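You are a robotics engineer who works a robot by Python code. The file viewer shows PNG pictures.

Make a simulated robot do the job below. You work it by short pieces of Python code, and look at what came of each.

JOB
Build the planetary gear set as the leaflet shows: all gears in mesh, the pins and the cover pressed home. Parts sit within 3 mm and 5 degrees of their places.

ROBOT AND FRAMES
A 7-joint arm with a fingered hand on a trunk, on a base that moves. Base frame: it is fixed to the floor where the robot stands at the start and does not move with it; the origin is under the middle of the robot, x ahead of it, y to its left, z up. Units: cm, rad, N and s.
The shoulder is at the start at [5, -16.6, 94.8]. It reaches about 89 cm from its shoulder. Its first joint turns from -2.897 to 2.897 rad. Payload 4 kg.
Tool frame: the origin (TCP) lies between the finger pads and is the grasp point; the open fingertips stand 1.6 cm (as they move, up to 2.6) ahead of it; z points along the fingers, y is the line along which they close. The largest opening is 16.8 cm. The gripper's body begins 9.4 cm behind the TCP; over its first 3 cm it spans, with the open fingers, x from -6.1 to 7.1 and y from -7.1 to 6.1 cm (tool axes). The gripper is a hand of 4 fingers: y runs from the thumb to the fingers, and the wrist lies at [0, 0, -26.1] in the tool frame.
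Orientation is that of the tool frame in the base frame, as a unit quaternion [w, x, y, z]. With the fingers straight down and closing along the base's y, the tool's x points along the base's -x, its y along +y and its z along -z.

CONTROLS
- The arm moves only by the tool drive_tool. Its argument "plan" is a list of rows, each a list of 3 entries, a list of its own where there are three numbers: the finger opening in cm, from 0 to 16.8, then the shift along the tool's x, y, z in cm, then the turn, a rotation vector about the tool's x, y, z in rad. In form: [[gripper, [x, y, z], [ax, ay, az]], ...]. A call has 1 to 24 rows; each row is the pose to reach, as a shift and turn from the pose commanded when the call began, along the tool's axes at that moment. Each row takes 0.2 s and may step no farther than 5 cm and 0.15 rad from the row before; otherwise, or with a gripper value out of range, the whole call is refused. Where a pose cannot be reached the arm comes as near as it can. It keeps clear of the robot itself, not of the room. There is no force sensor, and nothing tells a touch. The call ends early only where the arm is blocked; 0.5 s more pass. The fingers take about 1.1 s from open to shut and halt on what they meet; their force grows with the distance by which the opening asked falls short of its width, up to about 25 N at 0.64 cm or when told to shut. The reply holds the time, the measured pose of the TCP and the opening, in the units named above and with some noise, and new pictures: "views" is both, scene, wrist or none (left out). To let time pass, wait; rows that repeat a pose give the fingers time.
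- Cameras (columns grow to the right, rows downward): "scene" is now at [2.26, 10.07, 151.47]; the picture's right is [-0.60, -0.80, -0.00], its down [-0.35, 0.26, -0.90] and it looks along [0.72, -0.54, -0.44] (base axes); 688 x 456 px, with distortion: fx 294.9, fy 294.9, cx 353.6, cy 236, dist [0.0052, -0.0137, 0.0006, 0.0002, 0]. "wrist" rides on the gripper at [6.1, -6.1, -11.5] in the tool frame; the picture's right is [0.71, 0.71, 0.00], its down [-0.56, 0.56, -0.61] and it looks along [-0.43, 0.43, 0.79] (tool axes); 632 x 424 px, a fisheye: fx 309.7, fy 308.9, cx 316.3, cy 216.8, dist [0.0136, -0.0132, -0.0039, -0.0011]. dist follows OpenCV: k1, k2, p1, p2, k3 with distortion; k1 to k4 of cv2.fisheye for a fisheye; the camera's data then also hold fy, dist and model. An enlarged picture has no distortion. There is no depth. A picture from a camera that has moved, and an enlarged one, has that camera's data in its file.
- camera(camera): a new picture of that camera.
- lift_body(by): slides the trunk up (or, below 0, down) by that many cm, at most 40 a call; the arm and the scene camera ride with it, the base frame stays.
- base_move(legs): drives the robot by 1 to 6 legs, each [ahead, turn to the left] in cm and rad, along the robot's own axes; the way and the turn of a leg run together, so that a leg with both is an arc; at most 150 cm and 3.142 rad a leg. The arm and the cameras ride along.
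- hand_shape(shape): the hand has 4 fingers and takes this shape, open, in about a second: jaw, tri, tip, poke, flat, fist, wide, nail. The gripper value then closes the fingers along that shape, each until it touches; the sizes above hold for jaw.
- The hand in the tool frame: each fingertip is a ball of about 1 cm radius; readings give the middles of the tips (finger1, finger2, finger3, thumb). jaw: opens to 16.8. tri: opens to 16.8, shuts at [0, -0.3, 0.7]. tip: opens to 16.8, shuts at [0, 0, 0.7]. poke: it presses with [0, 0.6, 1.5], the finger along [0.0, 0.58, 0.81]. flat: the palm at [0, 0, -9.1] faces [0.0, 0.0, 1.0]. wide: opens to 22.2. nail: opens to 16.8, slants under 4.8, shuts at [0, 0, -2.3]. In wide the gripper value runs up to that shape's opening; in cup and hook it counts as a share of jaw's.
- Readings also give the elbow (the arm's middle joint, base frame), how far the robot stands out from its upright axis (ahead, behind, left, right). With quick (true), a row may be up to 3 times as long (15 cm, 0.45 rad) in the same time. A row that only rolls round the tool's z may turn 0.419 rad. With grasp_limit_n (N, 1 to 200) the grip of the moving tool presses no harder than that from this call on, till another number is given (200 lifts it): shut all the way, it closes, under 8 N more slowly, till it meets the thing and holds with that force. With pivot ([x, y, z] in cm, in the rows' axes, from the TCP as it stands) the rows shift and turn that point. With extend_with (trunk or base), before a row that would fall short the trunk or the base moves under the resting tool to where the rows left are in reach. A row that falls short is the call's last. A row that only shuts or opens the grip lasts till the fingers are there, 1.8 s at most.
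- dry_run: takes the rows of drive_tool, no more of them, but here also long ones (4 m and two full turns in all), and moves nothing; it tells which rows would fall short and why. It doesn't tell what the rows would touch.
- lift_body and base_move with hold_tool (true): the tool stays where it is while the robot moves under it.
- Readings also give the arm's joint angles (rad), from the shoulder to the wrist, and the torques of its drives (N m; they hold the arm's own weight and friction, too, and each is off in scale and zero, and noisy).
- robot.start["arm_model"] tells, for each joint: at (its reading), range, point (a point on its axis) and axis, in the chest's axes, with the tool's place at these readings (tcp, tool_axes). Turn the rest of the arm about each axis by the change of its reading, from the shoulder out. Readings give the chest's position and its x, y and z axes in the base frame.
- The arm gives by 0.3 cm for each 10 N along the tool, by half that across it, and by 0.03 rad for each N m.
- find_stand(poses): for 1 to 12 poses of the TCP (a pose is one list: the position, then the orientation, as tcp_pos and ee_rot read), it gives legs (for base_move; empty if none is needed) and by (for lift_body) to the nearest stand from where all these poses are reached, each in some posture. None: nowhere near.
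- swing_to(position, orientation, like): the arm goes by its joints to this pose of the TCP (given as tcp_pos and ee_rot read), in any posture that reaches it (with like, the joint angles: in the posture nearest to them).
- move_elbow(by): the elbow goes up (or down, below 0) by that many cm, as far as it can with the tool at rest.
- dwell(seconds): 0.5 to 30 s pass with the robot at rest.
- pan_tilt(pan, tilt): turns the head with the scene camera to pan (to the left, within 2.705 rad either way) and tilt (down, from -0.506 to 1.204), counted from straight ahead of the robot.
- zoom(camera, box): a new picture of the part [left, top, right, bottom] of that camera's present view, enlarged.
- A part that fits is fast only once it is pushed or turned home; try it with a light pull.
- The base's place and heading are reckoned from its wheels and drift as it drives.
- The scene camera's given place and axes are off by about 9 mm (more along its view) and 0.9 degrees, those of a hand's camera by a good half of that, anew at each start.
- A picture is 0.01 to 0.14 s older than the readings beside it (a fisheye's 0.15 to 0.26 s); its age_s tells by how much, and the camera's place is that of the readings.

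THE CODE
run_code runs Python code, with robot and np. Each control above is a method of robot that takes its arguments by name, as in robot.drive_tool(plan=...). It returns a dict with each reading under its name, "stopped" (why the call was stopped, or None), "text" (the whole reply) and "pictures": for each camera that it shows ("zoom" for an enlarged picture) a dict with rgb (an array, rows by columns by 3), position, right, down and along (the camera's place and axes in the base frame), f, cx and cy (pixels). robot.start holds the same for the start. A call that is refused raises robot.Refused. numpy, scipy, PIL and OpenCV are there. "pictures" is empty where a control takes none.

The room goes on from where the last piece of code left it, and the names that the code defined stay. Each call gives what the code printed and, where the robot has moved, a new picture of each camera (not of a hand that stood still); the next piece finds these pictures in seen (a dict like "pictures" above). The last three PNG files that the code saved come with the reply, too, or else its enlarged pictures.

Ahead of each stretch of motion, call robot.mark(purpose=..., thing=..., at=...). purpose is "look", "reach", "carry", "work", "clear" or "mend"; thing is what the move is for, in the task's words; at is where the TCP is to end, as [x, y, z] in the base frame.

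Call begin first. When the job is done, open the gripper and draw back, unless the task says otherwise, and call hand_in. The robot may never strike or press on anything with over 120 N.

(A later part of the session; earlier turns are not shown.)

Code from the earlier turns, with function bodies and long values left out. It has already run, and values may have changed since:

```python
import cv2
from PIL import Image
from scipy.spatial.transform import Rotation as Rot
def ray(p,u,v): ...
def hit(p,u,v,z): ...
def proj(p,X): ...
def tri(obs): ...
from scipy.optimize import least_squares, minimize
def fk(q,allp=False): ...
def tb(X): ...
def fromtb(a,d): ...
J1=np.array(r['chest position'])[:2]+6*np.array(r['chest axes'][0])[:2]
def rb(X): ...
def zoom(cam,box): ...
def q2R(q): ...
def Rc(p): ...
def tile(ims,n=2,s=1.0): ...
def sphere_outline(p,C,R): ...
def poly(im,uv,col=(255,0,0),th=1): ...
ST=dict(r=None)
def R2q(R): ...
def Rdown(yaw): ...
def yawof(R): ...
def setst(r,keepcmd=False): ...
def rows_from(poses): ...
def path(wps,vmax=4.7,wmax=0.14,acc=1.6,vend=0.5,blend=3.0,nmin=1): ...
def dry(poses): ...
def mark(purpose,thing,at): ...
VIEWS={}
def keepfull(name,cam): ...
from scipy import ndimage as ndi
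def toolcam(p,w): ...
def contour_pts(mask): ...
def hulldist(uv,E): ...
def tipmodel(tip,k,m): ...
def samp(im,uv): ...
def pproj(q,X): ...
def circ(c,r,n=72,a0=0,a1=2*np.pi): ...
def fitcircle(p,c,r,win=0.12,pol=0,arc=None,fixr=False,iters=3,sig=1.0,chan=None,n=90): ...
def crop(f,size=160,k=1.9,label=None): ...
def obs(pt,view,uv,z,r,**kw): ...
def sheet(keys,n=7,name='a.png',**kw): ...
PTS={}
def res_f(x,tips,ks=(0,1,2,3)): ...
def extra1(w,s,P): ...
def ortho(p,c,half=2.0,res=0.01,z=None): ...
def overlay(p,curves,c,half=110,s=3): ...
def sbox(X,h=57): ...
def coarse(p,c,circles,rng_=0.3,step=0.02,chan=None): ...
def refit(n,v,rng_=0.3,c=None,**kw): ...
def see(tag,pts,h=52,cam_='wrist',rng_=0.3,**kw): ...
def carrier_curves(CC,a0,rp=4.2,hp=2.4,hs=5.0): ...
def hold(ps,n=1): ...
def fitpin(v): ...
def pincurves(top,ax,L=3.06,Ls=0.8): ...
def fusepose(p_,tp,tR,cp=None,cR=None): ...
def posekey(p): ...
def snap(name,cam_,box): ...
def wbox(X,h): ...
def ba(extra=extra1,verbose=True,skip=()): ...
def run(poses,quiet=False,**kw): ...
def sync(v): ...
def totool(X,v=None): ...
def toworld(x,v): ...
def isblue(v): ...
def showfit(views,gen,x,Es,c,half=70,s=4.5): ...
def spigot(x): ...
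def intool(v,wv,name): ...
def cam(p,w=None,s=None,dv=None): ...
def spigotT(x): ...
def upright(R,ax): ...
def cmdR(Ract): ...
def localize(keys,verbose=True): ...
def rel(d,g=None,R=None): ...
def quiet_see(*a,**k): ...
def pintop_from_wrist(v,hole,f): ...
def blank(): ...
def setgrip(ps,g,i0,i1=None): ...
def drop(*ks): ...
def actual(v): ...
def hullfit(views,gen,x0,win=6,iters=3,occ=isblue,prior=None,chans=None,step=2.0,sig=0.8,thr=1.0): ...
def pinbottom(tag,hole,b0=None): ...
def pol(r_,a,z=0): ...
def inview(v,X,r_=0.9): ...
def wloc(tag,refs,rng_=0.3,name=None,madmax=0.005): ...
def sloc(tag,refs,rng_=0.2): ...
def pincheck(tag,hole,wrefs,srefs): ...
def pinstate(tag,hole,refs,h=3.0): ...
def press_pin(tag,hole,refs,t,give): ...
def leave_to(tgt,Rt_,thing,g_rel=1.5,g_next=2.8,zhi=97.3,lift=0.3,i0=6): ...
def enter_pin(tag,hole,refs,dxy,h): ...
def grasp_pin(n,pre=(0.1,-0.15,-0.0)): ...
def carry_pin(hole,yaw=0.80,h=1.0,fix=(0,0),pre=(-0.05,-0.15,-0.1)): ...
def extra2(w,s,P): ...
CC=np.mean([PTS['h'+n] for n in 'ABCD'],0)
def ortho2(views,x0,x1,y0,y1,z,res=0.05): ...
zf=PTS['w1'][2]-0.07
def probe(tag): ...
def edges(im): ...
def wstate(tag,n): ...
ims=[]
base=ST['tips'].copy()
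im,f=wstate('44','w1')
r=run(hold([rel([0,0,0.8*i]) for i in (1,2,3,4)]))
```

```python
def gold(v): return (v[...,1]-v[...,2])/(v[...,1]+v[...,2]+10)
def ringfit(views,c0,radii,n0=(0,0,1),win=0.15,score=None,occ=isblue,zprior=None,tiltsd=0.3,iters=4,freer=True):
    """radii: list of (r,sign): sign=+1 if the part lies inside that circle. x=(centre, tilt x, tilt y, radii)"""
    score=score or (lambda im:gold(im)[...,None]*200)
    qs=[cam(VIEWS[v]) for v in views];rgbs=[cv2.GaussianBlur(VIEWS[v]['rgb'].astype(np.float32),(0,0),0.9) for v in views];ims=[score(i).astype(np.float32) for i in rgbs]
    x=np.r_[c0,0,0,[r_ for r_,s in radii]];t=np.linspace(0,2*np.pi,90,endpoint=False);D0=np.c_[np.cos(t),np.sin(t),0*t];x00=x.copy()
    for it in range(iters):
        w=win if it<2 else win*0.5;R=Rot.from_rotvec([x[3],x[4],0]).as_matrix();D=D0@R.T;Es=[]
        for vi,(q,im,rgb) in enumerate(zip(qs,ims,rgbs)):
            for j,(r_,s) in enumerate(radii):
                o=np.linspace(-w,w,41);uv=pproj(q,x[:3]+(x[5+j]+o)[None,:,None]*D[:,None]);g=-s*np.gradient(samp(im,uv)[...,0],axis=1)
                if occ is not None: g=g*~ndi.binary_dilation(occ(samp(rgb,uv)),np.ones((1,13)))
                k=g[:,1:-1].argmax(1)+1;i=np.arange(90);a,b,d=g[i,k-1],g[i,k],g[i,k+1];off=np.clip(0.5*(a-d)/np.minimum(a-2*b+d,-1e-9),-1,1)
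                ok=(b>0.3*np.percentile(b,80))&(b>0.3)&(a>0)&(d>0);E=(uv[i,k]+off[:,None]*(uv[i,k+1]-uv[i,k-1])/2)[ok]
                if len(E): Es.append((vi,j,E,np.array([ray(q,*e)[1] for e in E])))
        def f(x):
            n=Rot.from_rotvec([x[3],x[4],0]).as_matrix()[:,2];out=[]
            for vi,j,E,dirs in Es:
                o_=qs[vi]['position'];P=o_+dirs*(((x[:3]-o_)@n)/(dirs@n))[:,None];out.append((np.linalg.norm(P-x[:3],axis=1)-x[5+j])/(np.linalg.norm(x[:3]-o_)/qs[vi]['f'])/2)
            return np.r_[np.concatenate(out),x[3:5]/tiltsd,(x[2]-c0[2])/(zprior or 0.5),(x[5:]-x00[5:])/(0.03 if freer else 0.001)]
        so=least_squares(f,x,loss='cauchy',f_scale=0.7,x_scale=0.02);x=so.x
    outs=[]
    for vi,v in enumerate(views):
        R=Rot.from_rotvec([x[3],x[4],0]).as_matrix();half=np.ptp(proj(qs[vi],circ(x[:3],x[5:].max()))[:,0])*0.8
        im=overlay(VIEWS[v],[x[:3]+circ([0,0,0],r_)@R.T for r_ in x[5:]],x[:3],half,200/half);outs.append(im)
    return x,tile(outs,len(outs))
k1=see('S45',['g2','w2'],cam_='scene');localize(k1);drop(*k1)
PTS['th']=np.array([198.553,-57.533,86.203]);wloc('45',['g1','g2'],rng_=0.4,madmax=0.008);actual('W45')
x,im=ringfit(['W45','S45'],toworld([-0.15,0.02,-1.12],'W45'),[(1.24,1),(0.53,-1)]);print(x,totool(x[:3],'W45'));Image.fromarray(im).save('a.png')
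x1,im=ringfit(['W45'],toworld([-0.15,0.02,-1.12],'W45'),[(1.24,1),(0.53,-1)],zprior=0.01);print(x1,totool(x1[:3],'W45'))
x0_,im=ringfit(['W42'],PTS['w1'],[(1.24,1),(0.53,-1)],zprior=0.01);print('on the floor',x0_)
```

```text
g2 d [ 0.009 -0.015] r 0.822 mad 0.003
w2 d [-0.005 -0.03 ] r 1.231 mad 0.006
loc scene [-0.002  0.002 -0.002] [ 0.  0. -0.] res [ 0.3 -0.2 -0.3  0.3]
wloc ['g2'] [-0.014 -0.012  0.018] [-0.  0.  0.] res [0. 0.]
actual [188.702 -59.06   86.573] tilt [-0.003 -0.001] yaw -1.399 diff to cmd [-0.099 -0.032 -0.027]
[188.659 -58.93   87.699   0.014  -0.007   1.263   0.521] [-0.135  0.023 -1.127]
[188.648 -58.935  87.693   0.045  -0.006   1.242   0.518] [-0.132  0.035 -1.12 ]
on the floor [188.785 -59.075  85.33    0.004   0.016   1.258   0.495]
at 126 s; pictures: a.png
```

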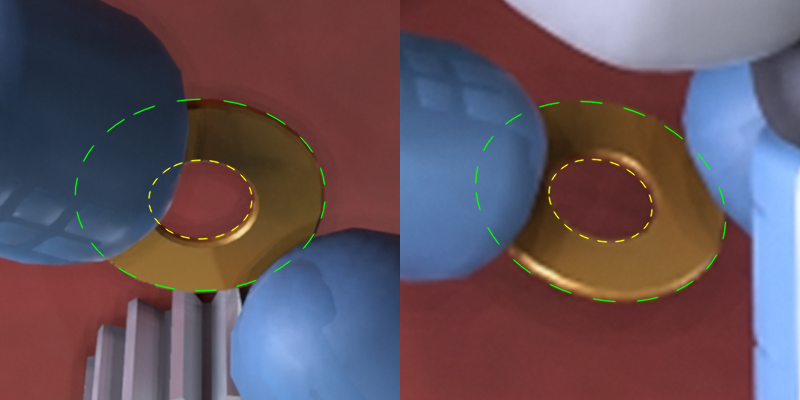

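```python
WSH=np.array([-0.135,0.025,-1.125])
def carry_to(thing,target,off,Rg,g=0,first=(2.0,0.9),zhi=96.0,pre=(-0.05,-0.1,-0.08),vlast=1.2,**kw):
    tgt=np.array(target)-Rg@off+pre;mark('carry',thing,tgt);p0=ST['cp'].copy()
    ps=path([(p0+[0,0,first[0]],None,g,first[1]),(np.r_[p0[:2],zhi-1],None,g),(np.r_[tgt[:2],max(zhi,tgt[2]+3)],Rg,g),(tgt+[0,0,1.2],Rg,g),(tgt,Rg,g,vlast)],blend=3)
    return run(hold(ps),**kw)
r=carry_to('washer',PTS['tC']+[0,0,1.0],WSH,Rdown(-0.87),first=(1.5,1.5));print(r['fingertips'])
def washer_check(tag,pin,refs):
    wloc(tag,refs,rng_=0.5,name='b.png');v='W'+tag;snap(v,'wrist',wbox(toworld(WSH,v+'_'+refs[0]),70));actual(v)
    x,im=ringfit([v],toworld(WSH,v),[(1.25,1),(0.52,-1)],zprior=0.01,win=0.2);print('washer in tool',totool(x[:3],v),'tilt',x[3:5],'radii',x[5:],'rel to pin',x[:3]-PTS[pin])
    Image.fromarray(overlay(VIEWS[v],[circ(x[:3],x[5]),circ(x[:3],x[6]),circ(PTS[pin],0.38)],x[:3],220,1.6)).save('a.png');return x[:3]
xw=washer_check('46','tC',['tB','qB','qA'])
```

```text
t 130.6 tcp [137.94 -54.74  90.1 ] err [ 0.13 -0.    0.06] rot err [0.001 0.006 0.001] tilt [-0.006  0.001] yaw -0.869 grip 1.36 rows 19 tq [0.68, -0.57, -12.19, -8.66, -0.09, 0.1, 0.12]
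[[10.17, -0.01, 0.3], [0.02, 1.84, -2.2], [-10.33, 0.0, 0.33], [-0.03, -1.72, -2.29]]
wloc ['qB'] [-0.052 -0.038  0.019] [-0. -0. -0.] res [0.1 0.1]
actual [137.884 -54.644  90.182] tilt [-0.006  0.   ] yaw -0.869 diff to cmd [0.077 0.096 0.141]
washer in tool [-0.098  0.06  -1.125] tilt [0.048 0.036] radii [1.226 0.509] rel to pin [ 0.031 -0.054  1.061]
at 131 s; pictures: scene, wrist, b.png, a.png
```

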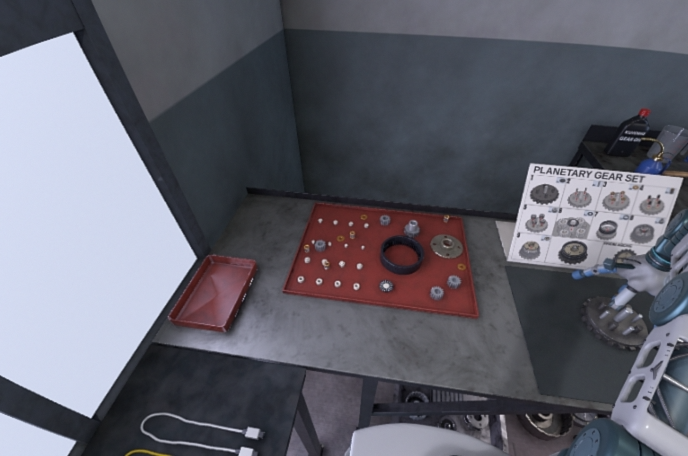

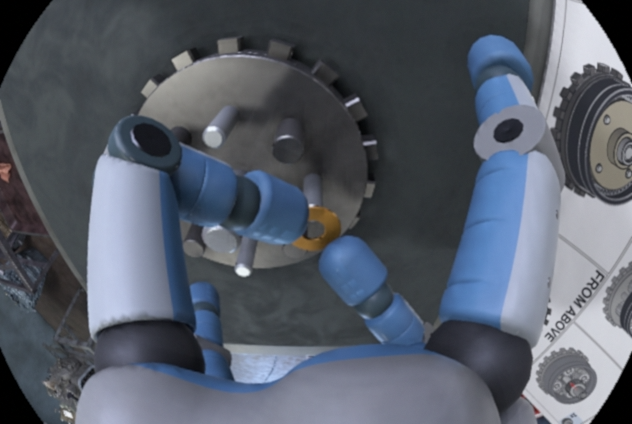

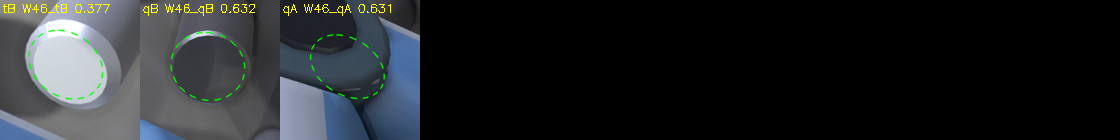

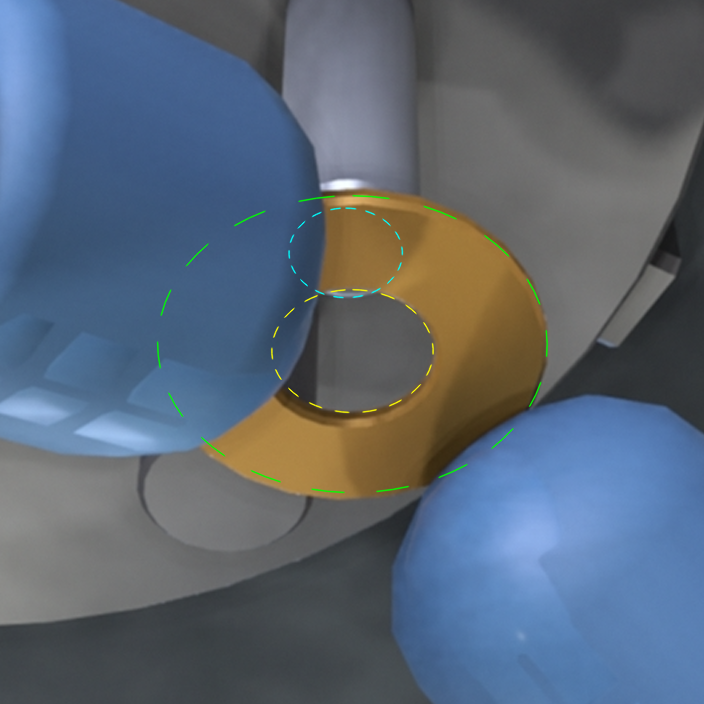

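```python
xw=washer_check('46','tC',['tB','qB','tD'])
d=PTS['tC']+[0,0,0.2]-xw;mark('carry','washer',ST['cp']+d)
r=run(hold([rel(d*[0.9,0.9,0.55]),rel(d)]))
xw=washer_check('47','tC',['tB','qB','tD'])
```

```text
wloc ['tB', 'qB', 'tD'] [-0.029 -0.03   0.05 ] [-0.     0.    -0.001] res [ 0.9 -0.7  0.8  0.7 -2.8  0.1]
actual [137.907 -54.636  90.213] tilt [-0.006  0.   ] yaw -0.870 diff to cmd [0.023 0.007 0.032]
washer in tool [-0.1    0.057 -1.125] tilt [0.047 0.034] radii [1.229 0.51 ] rel to pin [ 0.055 -0.044  1.093]
t 131.3 tcp [137.69 -55.01  89.37] err [-0.16 -0.42  0.05] rot err [-0.     0.004  0.004] tilt [-0.004 -0.   ] yaw -0.866 grip 1.36 rows 3 tq [0.96, -0.75, -12.05, -8.43, 0.14, -0.08, 0.11]
wloc ['tB', 'qB', 'tD'] [0.086 0.21  0.122] [ 0.  0. -0.] res [ 0.   0.1  0.  -0.5 -0.4  0.5]
actual [137.828 -54.617  89.49 ] tilt [-0.005  0.   ] yaw -0.868 diff to cmd [-0.024 -0.025  0.169]
washer in tool [-0.101  0.06  -1.125] tilt [0.046 0.035] radii [1.233 0.509] rel to pin [-0.028 -0.026  0.369]
at 131 s; pictures: scene, wrist, b.png, a.png
```

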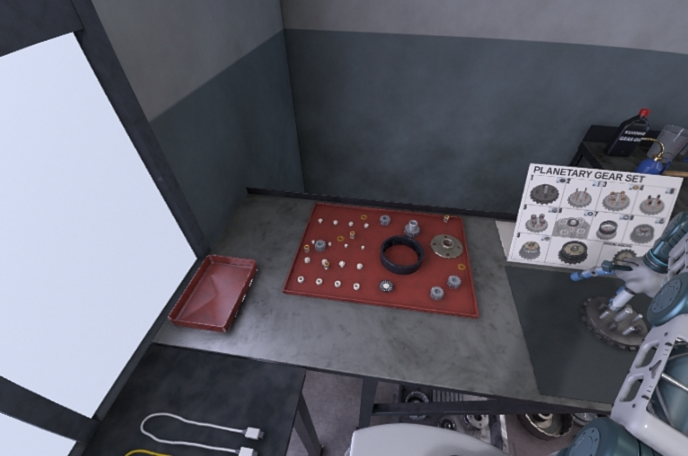

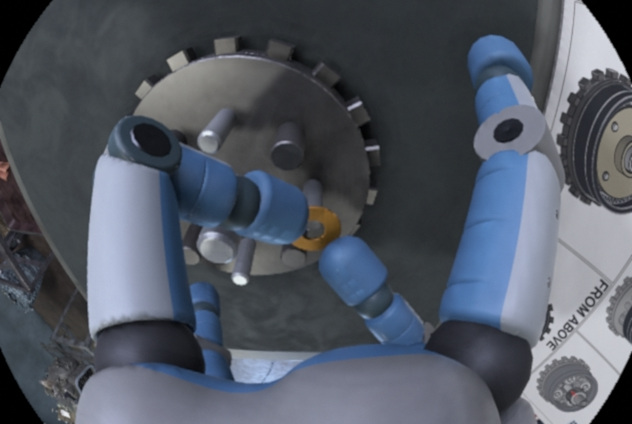

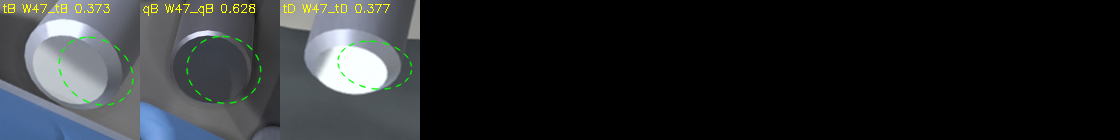

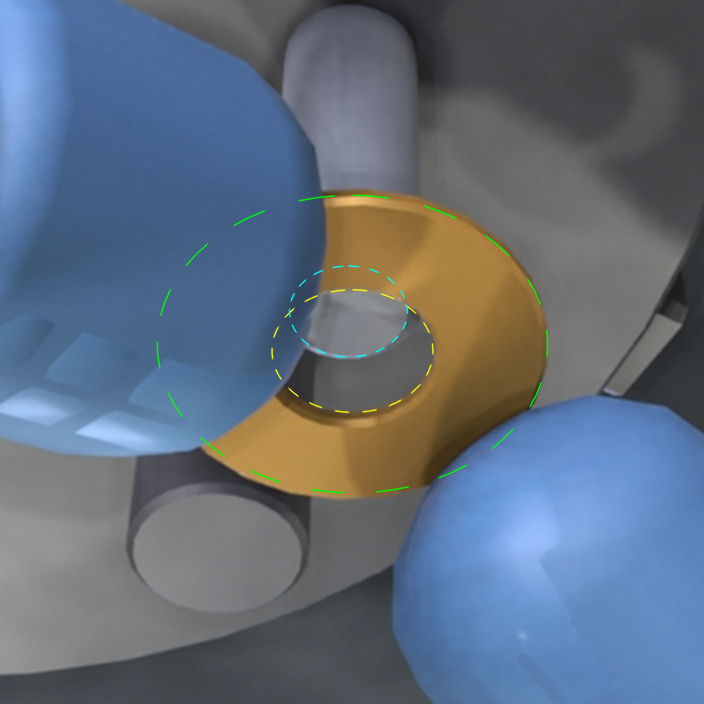

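```python
def washer_on(tag,pin,refs,xw):
    d=PTS[pin]+[0,0,-0.55]-xw;mark('carry','washer',ST['cp']+d)
    r=run(hold([rel(d*[1,1,0.35]),rel(d*[1,1,0.7]),rel(d)]))
    return washer_check(tag,pin,refs)
xw=washer_on('48','tC',['tB','qB','tD'],xw)
```

```text
t 132.3 tcp [137.87 -54.67  88.35] err [ 0.01 -0.08 -0.22] rot err [0.001 0.006 0.001] tilt [-0.006  0.001] yaw -0.869 grip 1.32 rows 4 tq [0.46, -0.55, -12.29, -8.87, -0.02, -0.23, 0.2]
wloc ['tB', 'qB', 'tD'] [-0.103 -0.075  0.218] [0.    0.    0.001] res [-0.2 -0.1 -0.5 -0.2  0.9  0.6]
actual [137.757 -54.661  88.549] tilt [-0.006  0.001] yaw -0.870 diff to cmd [-0.099 -0.07  -0.022]
washer in tool [-0.163  0.05  -1.125] tilt [0.058 0.006] radii [1.248 0.534] rel to pin [-0.13  -0.017 -0.571]
at 132 s; pictures: scene, wrist, b.png, a.png
```

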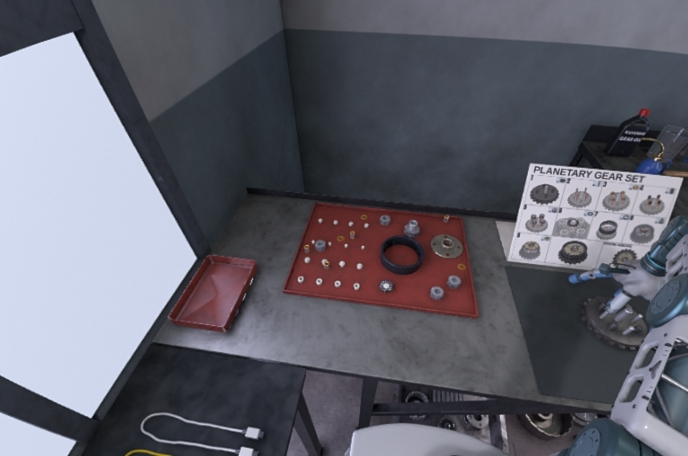

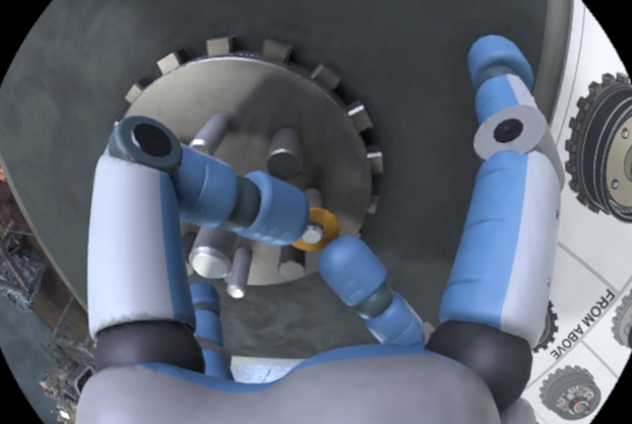

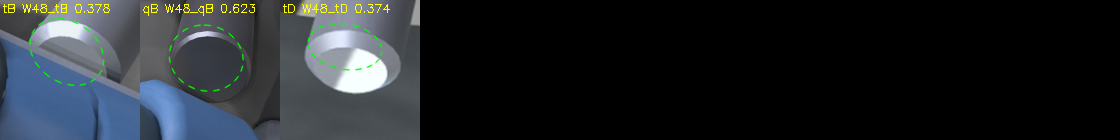

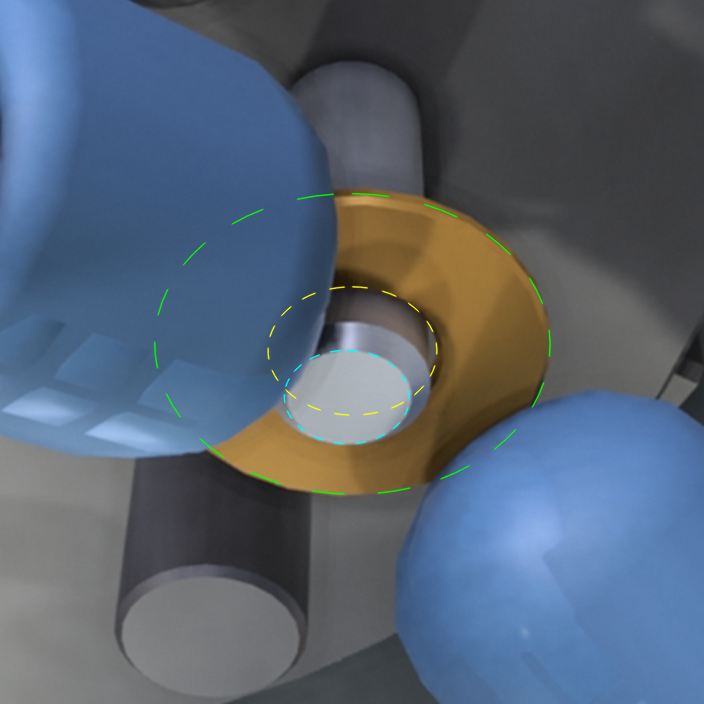

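```python
S49=[snap('S49a','scene',[283,200,398,300]),snap('S49b','scene',[370,205,485,290]),snap('S49c','scene',[440,205,555,290])]
k1=see('S49',['g1','g2','w2','w3','w4'],cam_='scene');localize(k1);drop(*k1)
Image.fromarray(ortho2(S49[1:],150,205,-94,-52,zf)).save('a.png')
for z in (88.4,88.7,89.0):
    f=fitcircle(VIEWS['S49b'],hit(cam(VIEWS['S49b']),*proj(cam(VIEWS['S49b']),[193.0,-72.4,zf])[0],z),6.85,win=0.3,arc=[(180,360)],pol=1);print(z,f['c'],f['r'],f['mad'])
f=fitcircle(VIEWS['S49b'],[193.4,-69.5,zf],6.9,win=0.4,arc=[(10,150)],pol=1,chan=[1,0,0]);print(f['c'],f['r'],f['mad'])
J1=np.array(ST['r']['chest position'])[:2]+6*np.array(ST['r']['chest axes'][0])[:2];print(J1,[(n,np.linalg.norm(PTS[n][:2]-J1).round(1),PTS[n]) for n in ('w2','w3','w4')])
```

```text
g1 d [-0.008 -0.001] r 0.824 mad 0.003
g2 d [-0.01  -0.026] r 0.827 mad 0.003
w2 d [-0.008 -0.028] r 1.237 mad 0.006
w3 d [ 0.006 -0.006] r 1.241 mad 0.004
w4 d [-0.013 -0.011] r 1.240 mad 0.006
loc scene [ 0.001  0.001 -0.002] [ 0. -0. -0.] res [-0.1 -0.6 -0.   0.4  0.1  0.4  0.4 -0.1 -0.4 -0.1]
Traceback (most recent call last):
  File "code88", line 4, in <module>
    Image.fromarray(ortho2(S49[1:],150,205,-94,-52,zf)).save('a.png')
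                    ~~~~~~^^^^^^^^^^^^^^^^^^^^^^^^^^^^
  File "code72", line 24, in ortho2
    for x_ in np.arange(np.ceil(x0/5)*5,x1,5): u=int((x1-x_)/res);out[::6,u]=255;cv2.putText(out,'%d'%x_,(u+2,12),0,0.4,(255,255,0),1)
                                                                  ~~~^^^^^^^
IndexError: index 1100 is out of bounds for axis 1 with size 1100
at 132 s; pictures: 462_zoom.png, 463_zoom.png, 464_zoom.png
```

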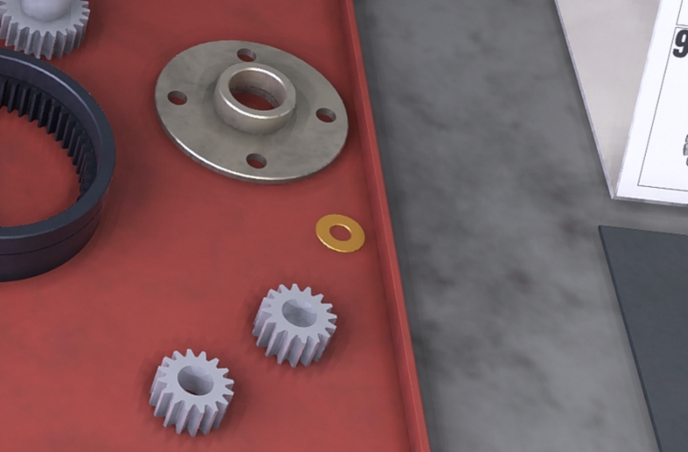

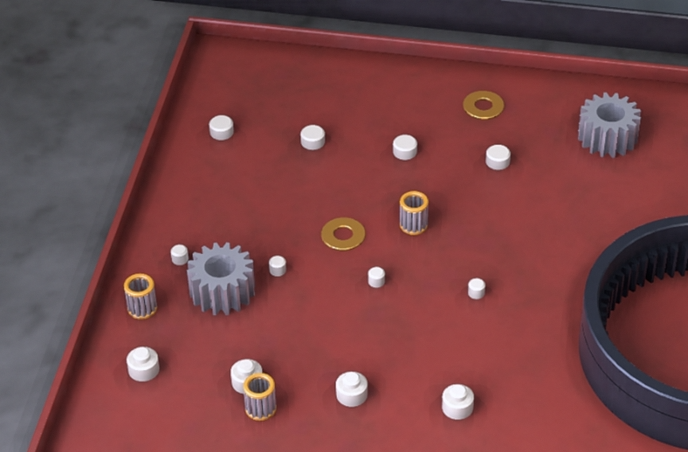

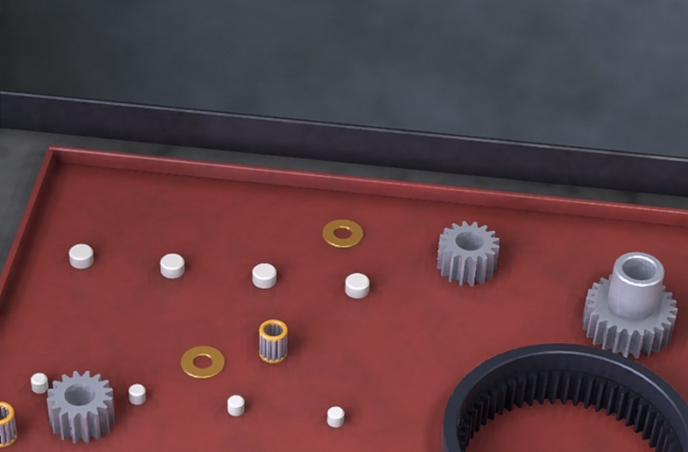

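```python
Image.fromarray(ortho2(S49[1:],151,204,-94,-52,zf)).save('a.png')
for z in (88.4,88.7,89.0):
    f=fitcircle(VIEWS['S49b'],hit(cam(VIEWS['S49b']),*proj(cam(VIEWS['S49b']),[193.0,-72.4,zf])[0],z),6.85,win=0.3,arc=[(180,360)],pol=1);print(z,f['c'],f['r'],f['mad'])
f=fitcircle(VIEWS['S49b'],[193.4,-69.5,zf],6.9,win=0.4,arc=[(10,150)],pol=1,chan=[1,0,0]);print(f['c'],f['r'],f['mad'])
J1=np.array(ST['r']['chest position'])[:2]+6*np.array(ST['r']['chest axes'][0])[:2];print(J1,[(n,np.linalg.norm(PTS[n][:2]-J1).round(1),PTS[n]) for n in ('w2','w3','w4')])
```

```text
88.4 [193.584 -69.542  88.4  ] 6.695414320511763 0.0066803057684605704
88.7 [193.637 -69.271  88.7  ] 6.664615717618612 0.007924902441793558
89.0 [193.69  -68.997  89.   ] 6.635851703882297 0.006561086016491302
[193.639 -69.238  85.26 ] 6.692805813658574 0.0037176736767428054
[187.262  -9.765] [('w2', np.float64(58.6), array([175.04 , -67.029,  85.333])), ('w3', np.float64(71.5), array([213.501, -76.258,  85.332])), ('w4', np.float64(80.2), array([206.132, -87.709,  85.331]))]
at 132 s; pictures: a.png
```

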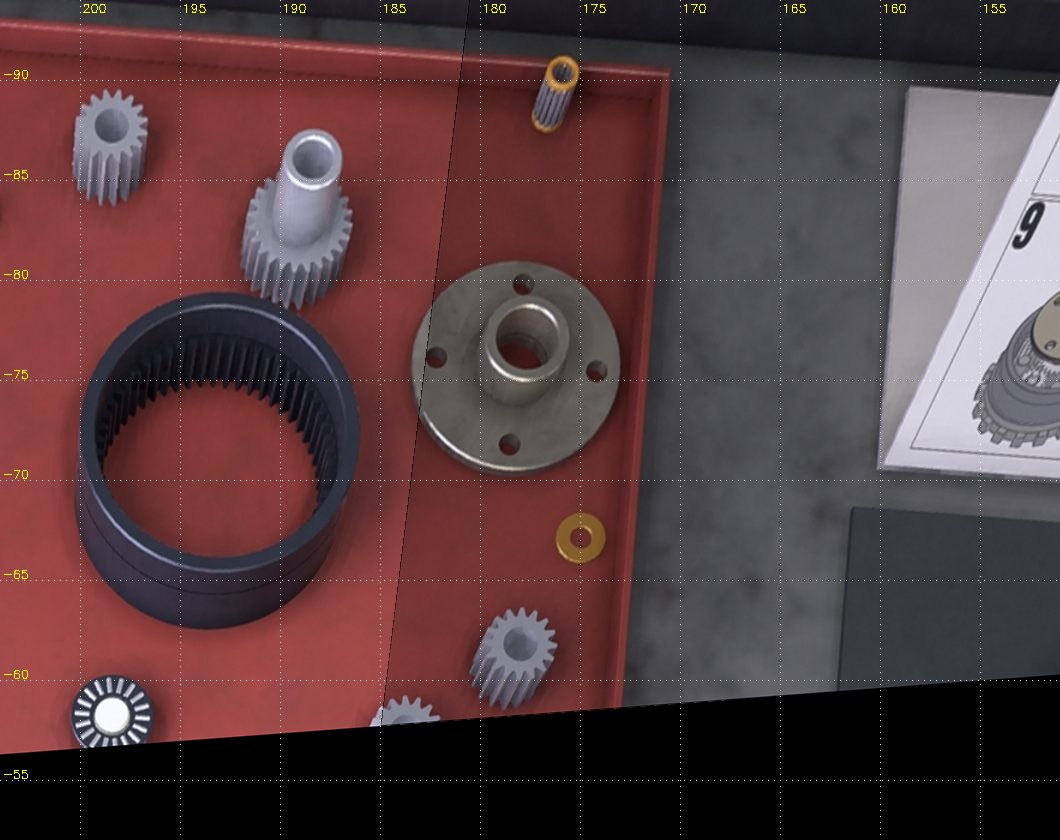

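```python
def leave_to(tgt,Rt_,thing,g_rel=1.5,g_next=2.8,zhi=97.3,i0=6,pre=((0,0,0),(0,0,0.2)),vlast=4.7):
    mark('clear',thing[0],np.r_[ST['cp'][:2],zhi]);p0=ST['cp'].copy()
    r=run([rel(d_,g_rel) for d_ in pre],quiet=True)
    mark('reach',thing[1],tgt)
    ps=path([(np.r_[p0[:2],zhi],None,g_rel),(np.r_[tgt[:2],max(zhi-1,tgt[2]+3)],Rt_,g_rel),(tgt+[0,0,1.5],Rt_,g_rel),(tgt,Rt_,g_rel,vlast)],blend=3.5)
    return run(hold(setgrip(ps,g_next,i0)))
r=leave_to(np.r_[PTS['w2'][:2],87.3],Rdown(np.radians(15)),('washer','washer'),g_rel=2.3,g_next=3.2,zhi=95.5,vlast=1.2,pre=((0,0,0),(0,0,0),(0,0,0.3)));print(r['fingertips'])
wloc('50',['w2','g2','g1'],rng_=0.6,name='b.png');actual('W50_w2')
snap('W50','wrist',[215,110,415,310]);snap('S50','scene',sbox(CC+[0,0,1],40))
Image.fromarray(tile([VIEWS['W50']['rgb'],VIEWS['S50']['rgb']])).save('a.png')
```

```text
t 137.2 tcp [174.99 -67.04  86.99] err [-0.05 -0.01 -0.31] rot err [ 0.002  0.    -0.001] tilt [-0.     0.002] yaw 0.261 grip 3.18 rows 16 tq [0.5, -0.67, -11.67, -8.43, 0.01, -0.07, 0.16]
[[12.46, -0.04, -1.33], [0.04, 2.63, -2.32], [-12.41, -0.06, -1.28], [-0.02, -2.48, -2.27]]
wloc ['w2', 'g2'] [-0.006  0.054  0.077] [-0. -0.  0.] res [ 0.6  0.3 -0.3 -0.1]
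actual [174.988 -66.978  87.067] tilt [0.    0.002] yaw 0.261 diff to cmd [-0.052  0.051 -0.233]
at 137 s; pictures: scene, wrist, b.png, a.png
```

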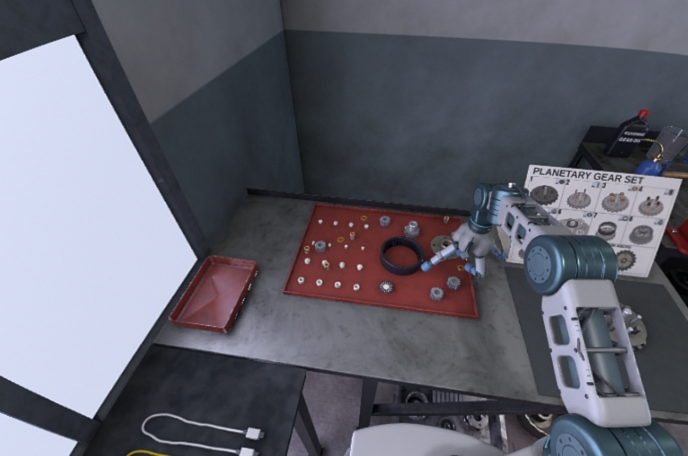

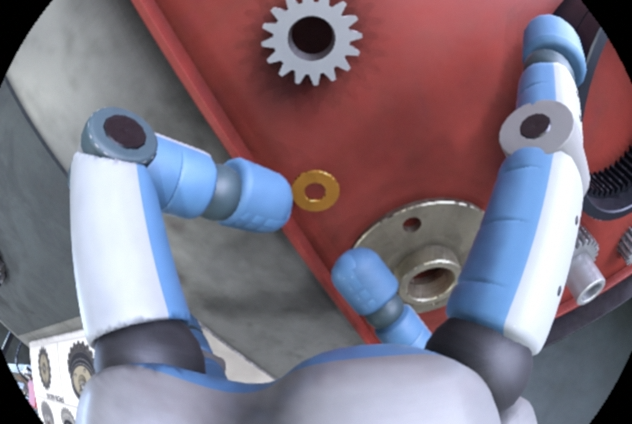

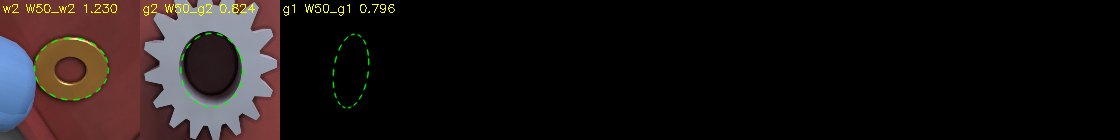

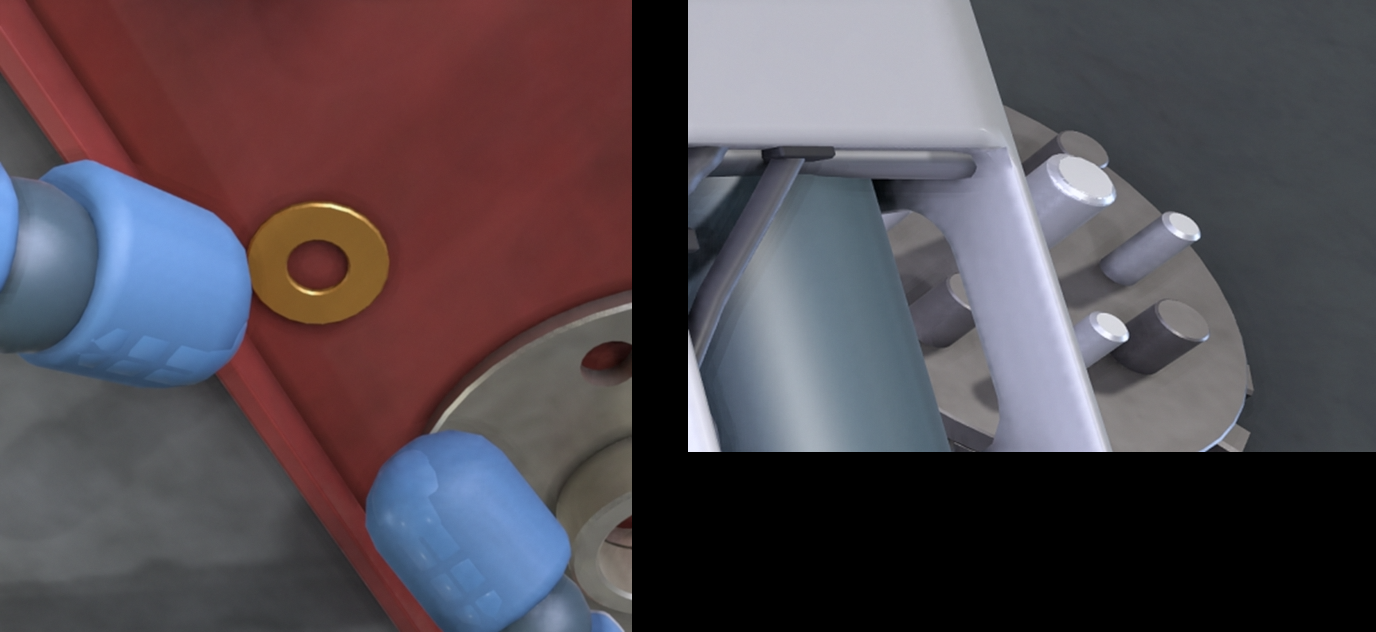

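```python
Wf=dict(seen['wrist']);Wf.update(cam='wrist',tp=ST['cp'],tR=ST['aR'],pid=('x',))
def intoolray(p_,u,v):
    q=cam(p_);o,d=ray(q,u,v);return q['TR'].T@(o-q['TP']),q['TR'].T@d
o,d=intoolray(Wf,122,132)
for xx in (1.0,1.25,1.5): print('thumb knuckle',o+d*(xx-o[0])/d[0])
o,d=intoolray(Wf,535,126)
for yy in (-1.0,-1.25,-1.5): print('F1 knuckle',o+d*(yy-o[1])/d[1])
snap('W50c','wrist',[350,185,500,335])
c0=cam(VIEWS['S49b']);
uvs=proj(c0,[[177.7,-77.05,zf],[178.55,-71.8,zf]]);
qf=cam(Wf)
print('hub',tri([(c0,*uvs[0]),(qf,431,284)]),'hole',tri([(c0,*uvs[1]),(qf,411.5,224.5)]))
```

```text
thumb knuckle [ 1.    -7.851 -4.899]
thumb knuckle [ 1.25  -7.763 -5.218]
thumb knuckle [ 1.5   -7.675 -5.537]
F1 knuckle [ 8.505 -1.    -5.459]
F1 knuckle [ 8.388 -1.25  -5.756]
F1 knuckle [ 8.271 -1.5   -6.053]
hub (array([178.388, -75.347,  86.989]), [0.01, 0.01]) hole (array([178.698, -71.415,  85.615]), [0.05, 0.05])
at 137 s; pictures: 473_zoom.png
```

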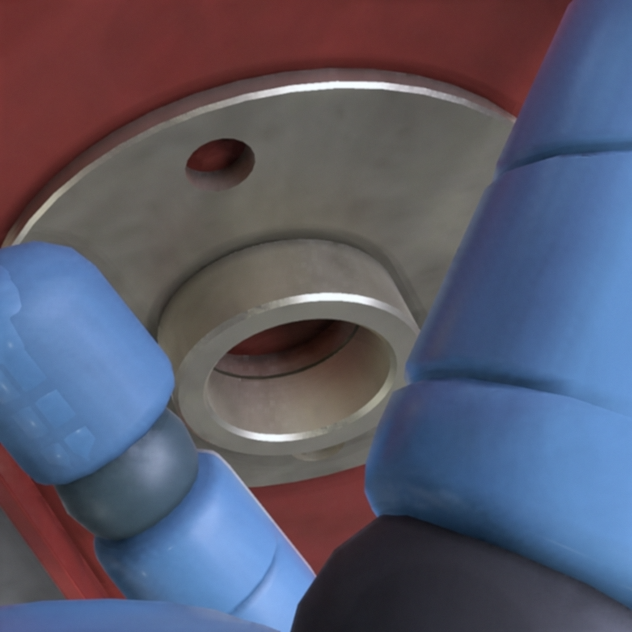

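```python
def nail_down(n,zend=83.65,twist=0.04,off=(0,0)):
    R_=ST['cR'];xy=PTS[n][:2]+off;mark('reach','washer',np.r_[xy,84.2])
    ps=path([(np.r_[xy,85.6],None,None,0.7),(np.r_[xy,84.9],None,None,0.4)],blend=0.3)
    for f_ in (0.33,0.66,1.0): ps.append((np.r_[xy,84.9+(zend-84.9)*f_],Rot.from_rotvec([0,0,twist*f_]).as_matrix()@R_,ST['g']))
    return run(hold(ps))
r=nail_down('w2');im,f=wstate('51','w2')
wloc('51',['w2','g2'],rng_=0.6);print(cam(VIEWS['W51'])['TP'],totool(PTS['w2'],'W51'))
Image.fromarray(im).save('a.png')
```

```text
t 139.3 tcp [175.14 -67.14  84.36] err [ 0.1  -0.11  0.71] rot err [-0.002 -0.012 -0.011] tilt [ 0.012 -0.002] yaw 0.291 grip 3.26 rows 8 tq [0.45, -0.52, -7.58, -4.64, -0.19, 0.41, -0.21]
  washer in tool [-0.09 -0.12 -1.04] moved [0.03 0.02 0.  ] r 1.238 mad 0.004 fused z 84.29 cmd 83.65 [[12.85, 0.01, -1.77], [0.04, 2.63, -2.32], [-12.7, -0.01, -1.61], [0.01, -2.43, -2.41]]
wloc ['w2', 'g2'] [-0.03  -0.031 -0.011] [ 0.  0. -0.] res [-0.4 -0.1  0.2  0. ]
[175.17  -67.13   84.281] [-0.083 -0.129 -1.053]
at 139 s; pictures: scene, wrist, a.png
```

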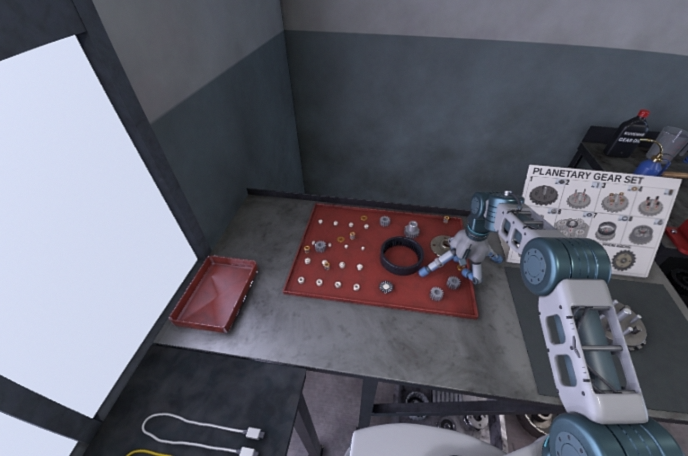

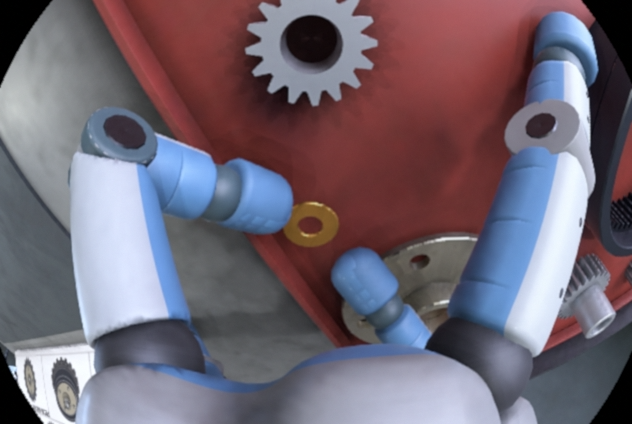

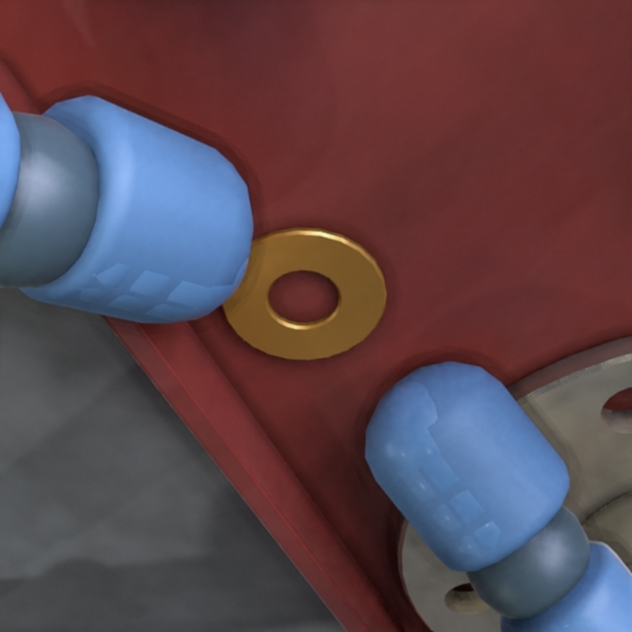

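```python
def nail_close(n,dz=-0.25,dxy=(0,0)):
    mark('reach','washer',np.r_[PTS[n][:2],84.2])
    r=run([rel([*dxy,dz]),rel([*dxy,dz],0),rel([*dxy,dz],0)],grasp_limit_n=5);print(r['fingertips']);return r
def nail_lift(n):
    mark('carry','washer',np.r_[PTS[n][:2],86.6])
    r=run(hold([rel([0,0,0.8*i]) for i in (1,2,3,4)]));print(r['fingertips']);return r
r=nail_close('w2');im,f=wstate('52','w2');ims=[im]
if 1.0<ST['r']['grip_width']<1.8 or 1.6<(ST['tips'][1,1]-ST['tips'][3,1])/2<2.0:
    r=nail_lift('w2');ims.append(snap('W53','wrist',[235,150,395,310])['rgb'])
Image.fromarray(tile(ims)).save('a.png')
```

```text
t 141.5 tcp [175.12 -67.26  84.26] err [ 0.08 -0.23  0.86] rot err [-0.005 -0.005 -0.007] tilt [ 0.005 -0.005] yaw 0.295 grip 0.0 rows 3 tq [0.3, -1.75, -6.87, -3.6, -0.2, -0.01, -0.17]
[[12.85, 0.0, -1.8], [0.04, 0.73, -2.23], [-12.61, 0.01, -1.47], [-0.03, -0.7, -2.38]]
  washer in tool [-0.02 -0.24 -1.1 ] moved [-0.1   0.04  0.  ] r 1.299 mad 0.006 fused z 84.24 cmd 83.40 [[12.85, 0.0, -1.8], [0.04, 0.73, -2.23], [-12.61, 0.01, -1.47], [-0.03, -0.7, -2.38]]
at 141 s; pictures: scene, wrist, a.png
```

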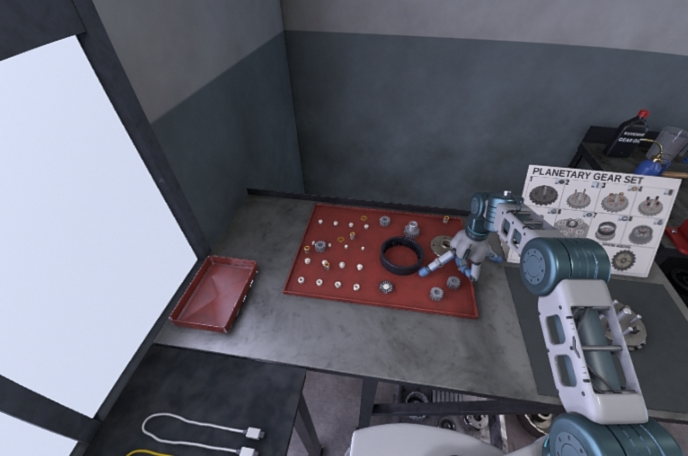

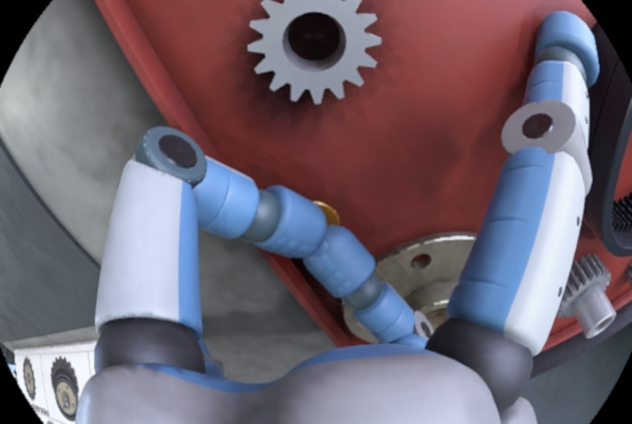

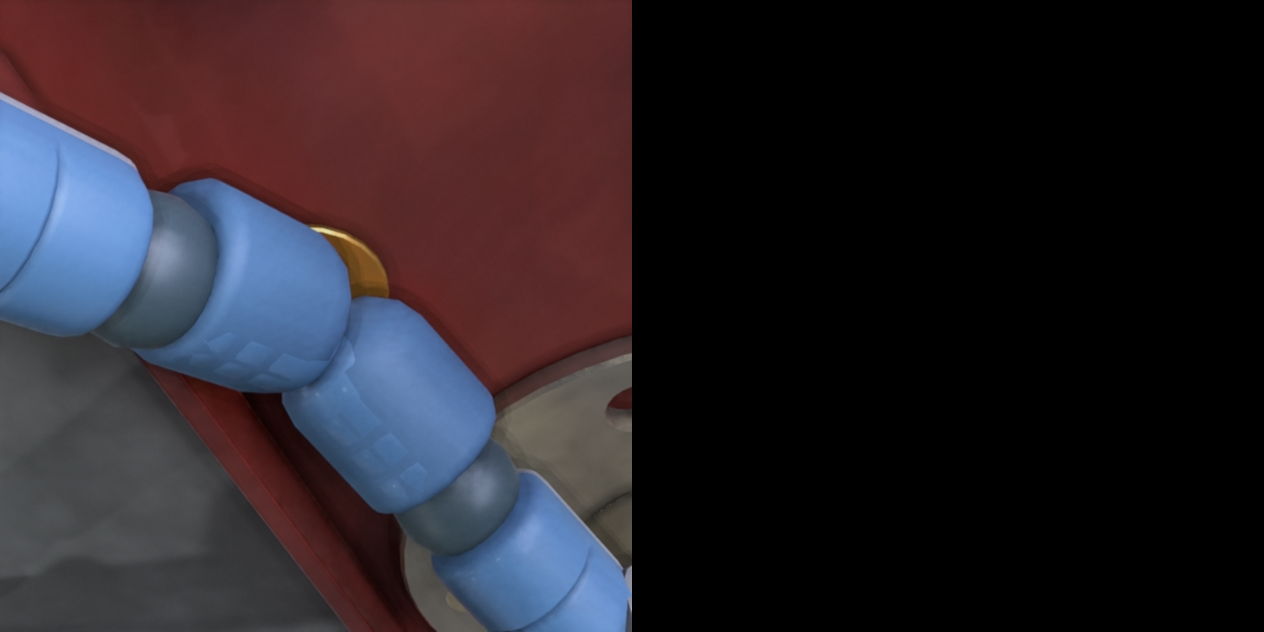

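```python
mark('mend','washer',np.r_[PTS['w2'][:2],84.1])
R_=ST['cR'];ax=R_[:,1]   # pinch axis
def turned(tw,tilt): return Rot.from_rotvec([0,0,tw]).as_matrix()@Rot.from_rotvec(np.cross(R_[:,0],[0,0,1.])*tilt).as_matrix()@R_
r=run(hold([rel([0,0,0],3.0),rel([0,0.05,-0.2],3.0,turned(-0.03,0.012)),rel([0,0.1,-0.4],3.0,turned(-0.06,0.02))]))
im,f=wstate('54','w2');wloc('54',['w2','g2'],rng_=0.6);print(cam(VIEWS['W54'])['TP'],totool(PTS['w2'],'W54'))
Image.fromarray(im).save('a.png')
```

```text
t 143.4 tcp [175.33 -67.18  84.07] err [ 0.29 -0.25  1.07] rot err [-0.01  -0.003  0.031] tilt [ 0.023 -0.005] yaw 0.273 grip 3.15 rows 4 tq [2.18, 1.47, -4.48, -2.03, 1.41, -0.23, 1.06]
  washer in tool [-0.17 -0.24 -1.29] moved [0.05 0.05 0.  ] r 1.228 mad 0.006 fused z 84.05 cmd 83.00 [[12.79, -0.02, -1.67], [-0.04, 2.49, -2.42], [-12.85, -0.03, -1.74], [-0.02, -2.48, -2.29]]
wloc ['w2', 'g2'] [-0.034  0.014  0.07 ] [-0.    -0.     0.001] res [ 1.1  0.2 -0.4 -0. ]
[175.311 -67.159  84.121] [-0.201 -0.184 -1.218]
at 143 s; pictures: scene, wrist, a.png
```

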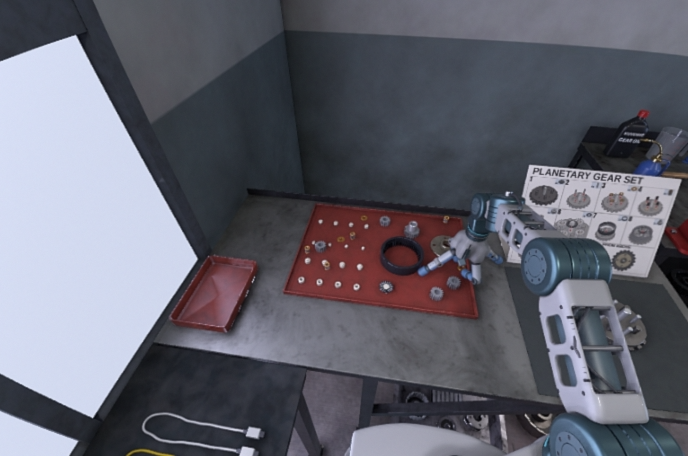

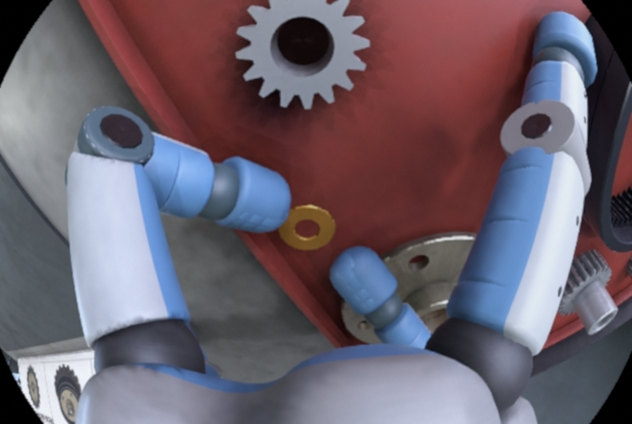

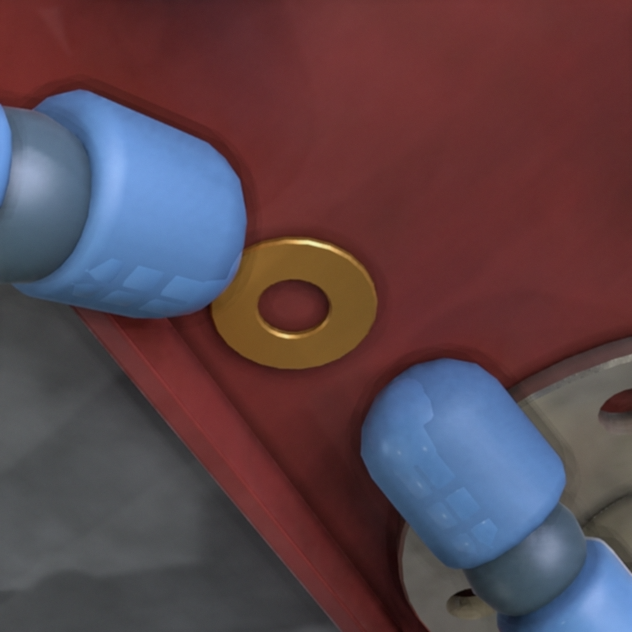

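```python
r=nail_close('w2',dz=0.0);ims=[snap('W55','wrist',[235,150,395,310])['rgb']]
if 1.55<(ST['tips'][1,1]-ST['tips'][3,1])/2<2.0:
    mark('carry','washer',np.r_[PTS['w2'][:2],86.6])
    Rv=Rdown(yawof(ST['cR'])+0.02)
    r=run(hold([rel([0,0,0.8]),rel([0,0,1.6]),rel([0,0,2.4],R=Rv),rel([0,0,3.2],R=Rv),rel([0,0,4.0],R=Rv)]));print(r['fingertips']);ims.append(snap('W56','wrist',[235,150,395,310])['rgb'])
Image.fromarray(tile(ims)).save('a.png')
```

```text
t 144.8 tcp [175.19 -67.34  84.11] err [ 0.15 -0.41  1.11] rot err [-0.015  0.002  0.027] tilt [ 0.017 -0.01 ] yaw 0.269 grip 1.5 rows 3 tq [1.75, 0.51, -4.66, -2.11, 1.13, -0.07, 0.95]
[[12.9, -0.08, -1.76], [-0.03, 1.79, -2.36], [-12.85, -0.03, -1.74], [-0.01, -1.59, -2.3]]
t 147.1 tcp [175.03 -67.18  87.11] err [-0.01 -0.25  0.11] rot err [0.    0.    0.001] tilt [0. 0.] yaw 0.263 grip 1.53 rows 6 tq [0.24, -0.47, -11.66, -8.38, 0.02, -0.09, 0.15]
[[10.23, -0.06, 0.3], [-0.03, 1.79, -2.36], [-10.57, 0.01, 0.1], [0.0, -1.62, -2.37]]
at 147 s; pictures: scene, wrist, a.png
```

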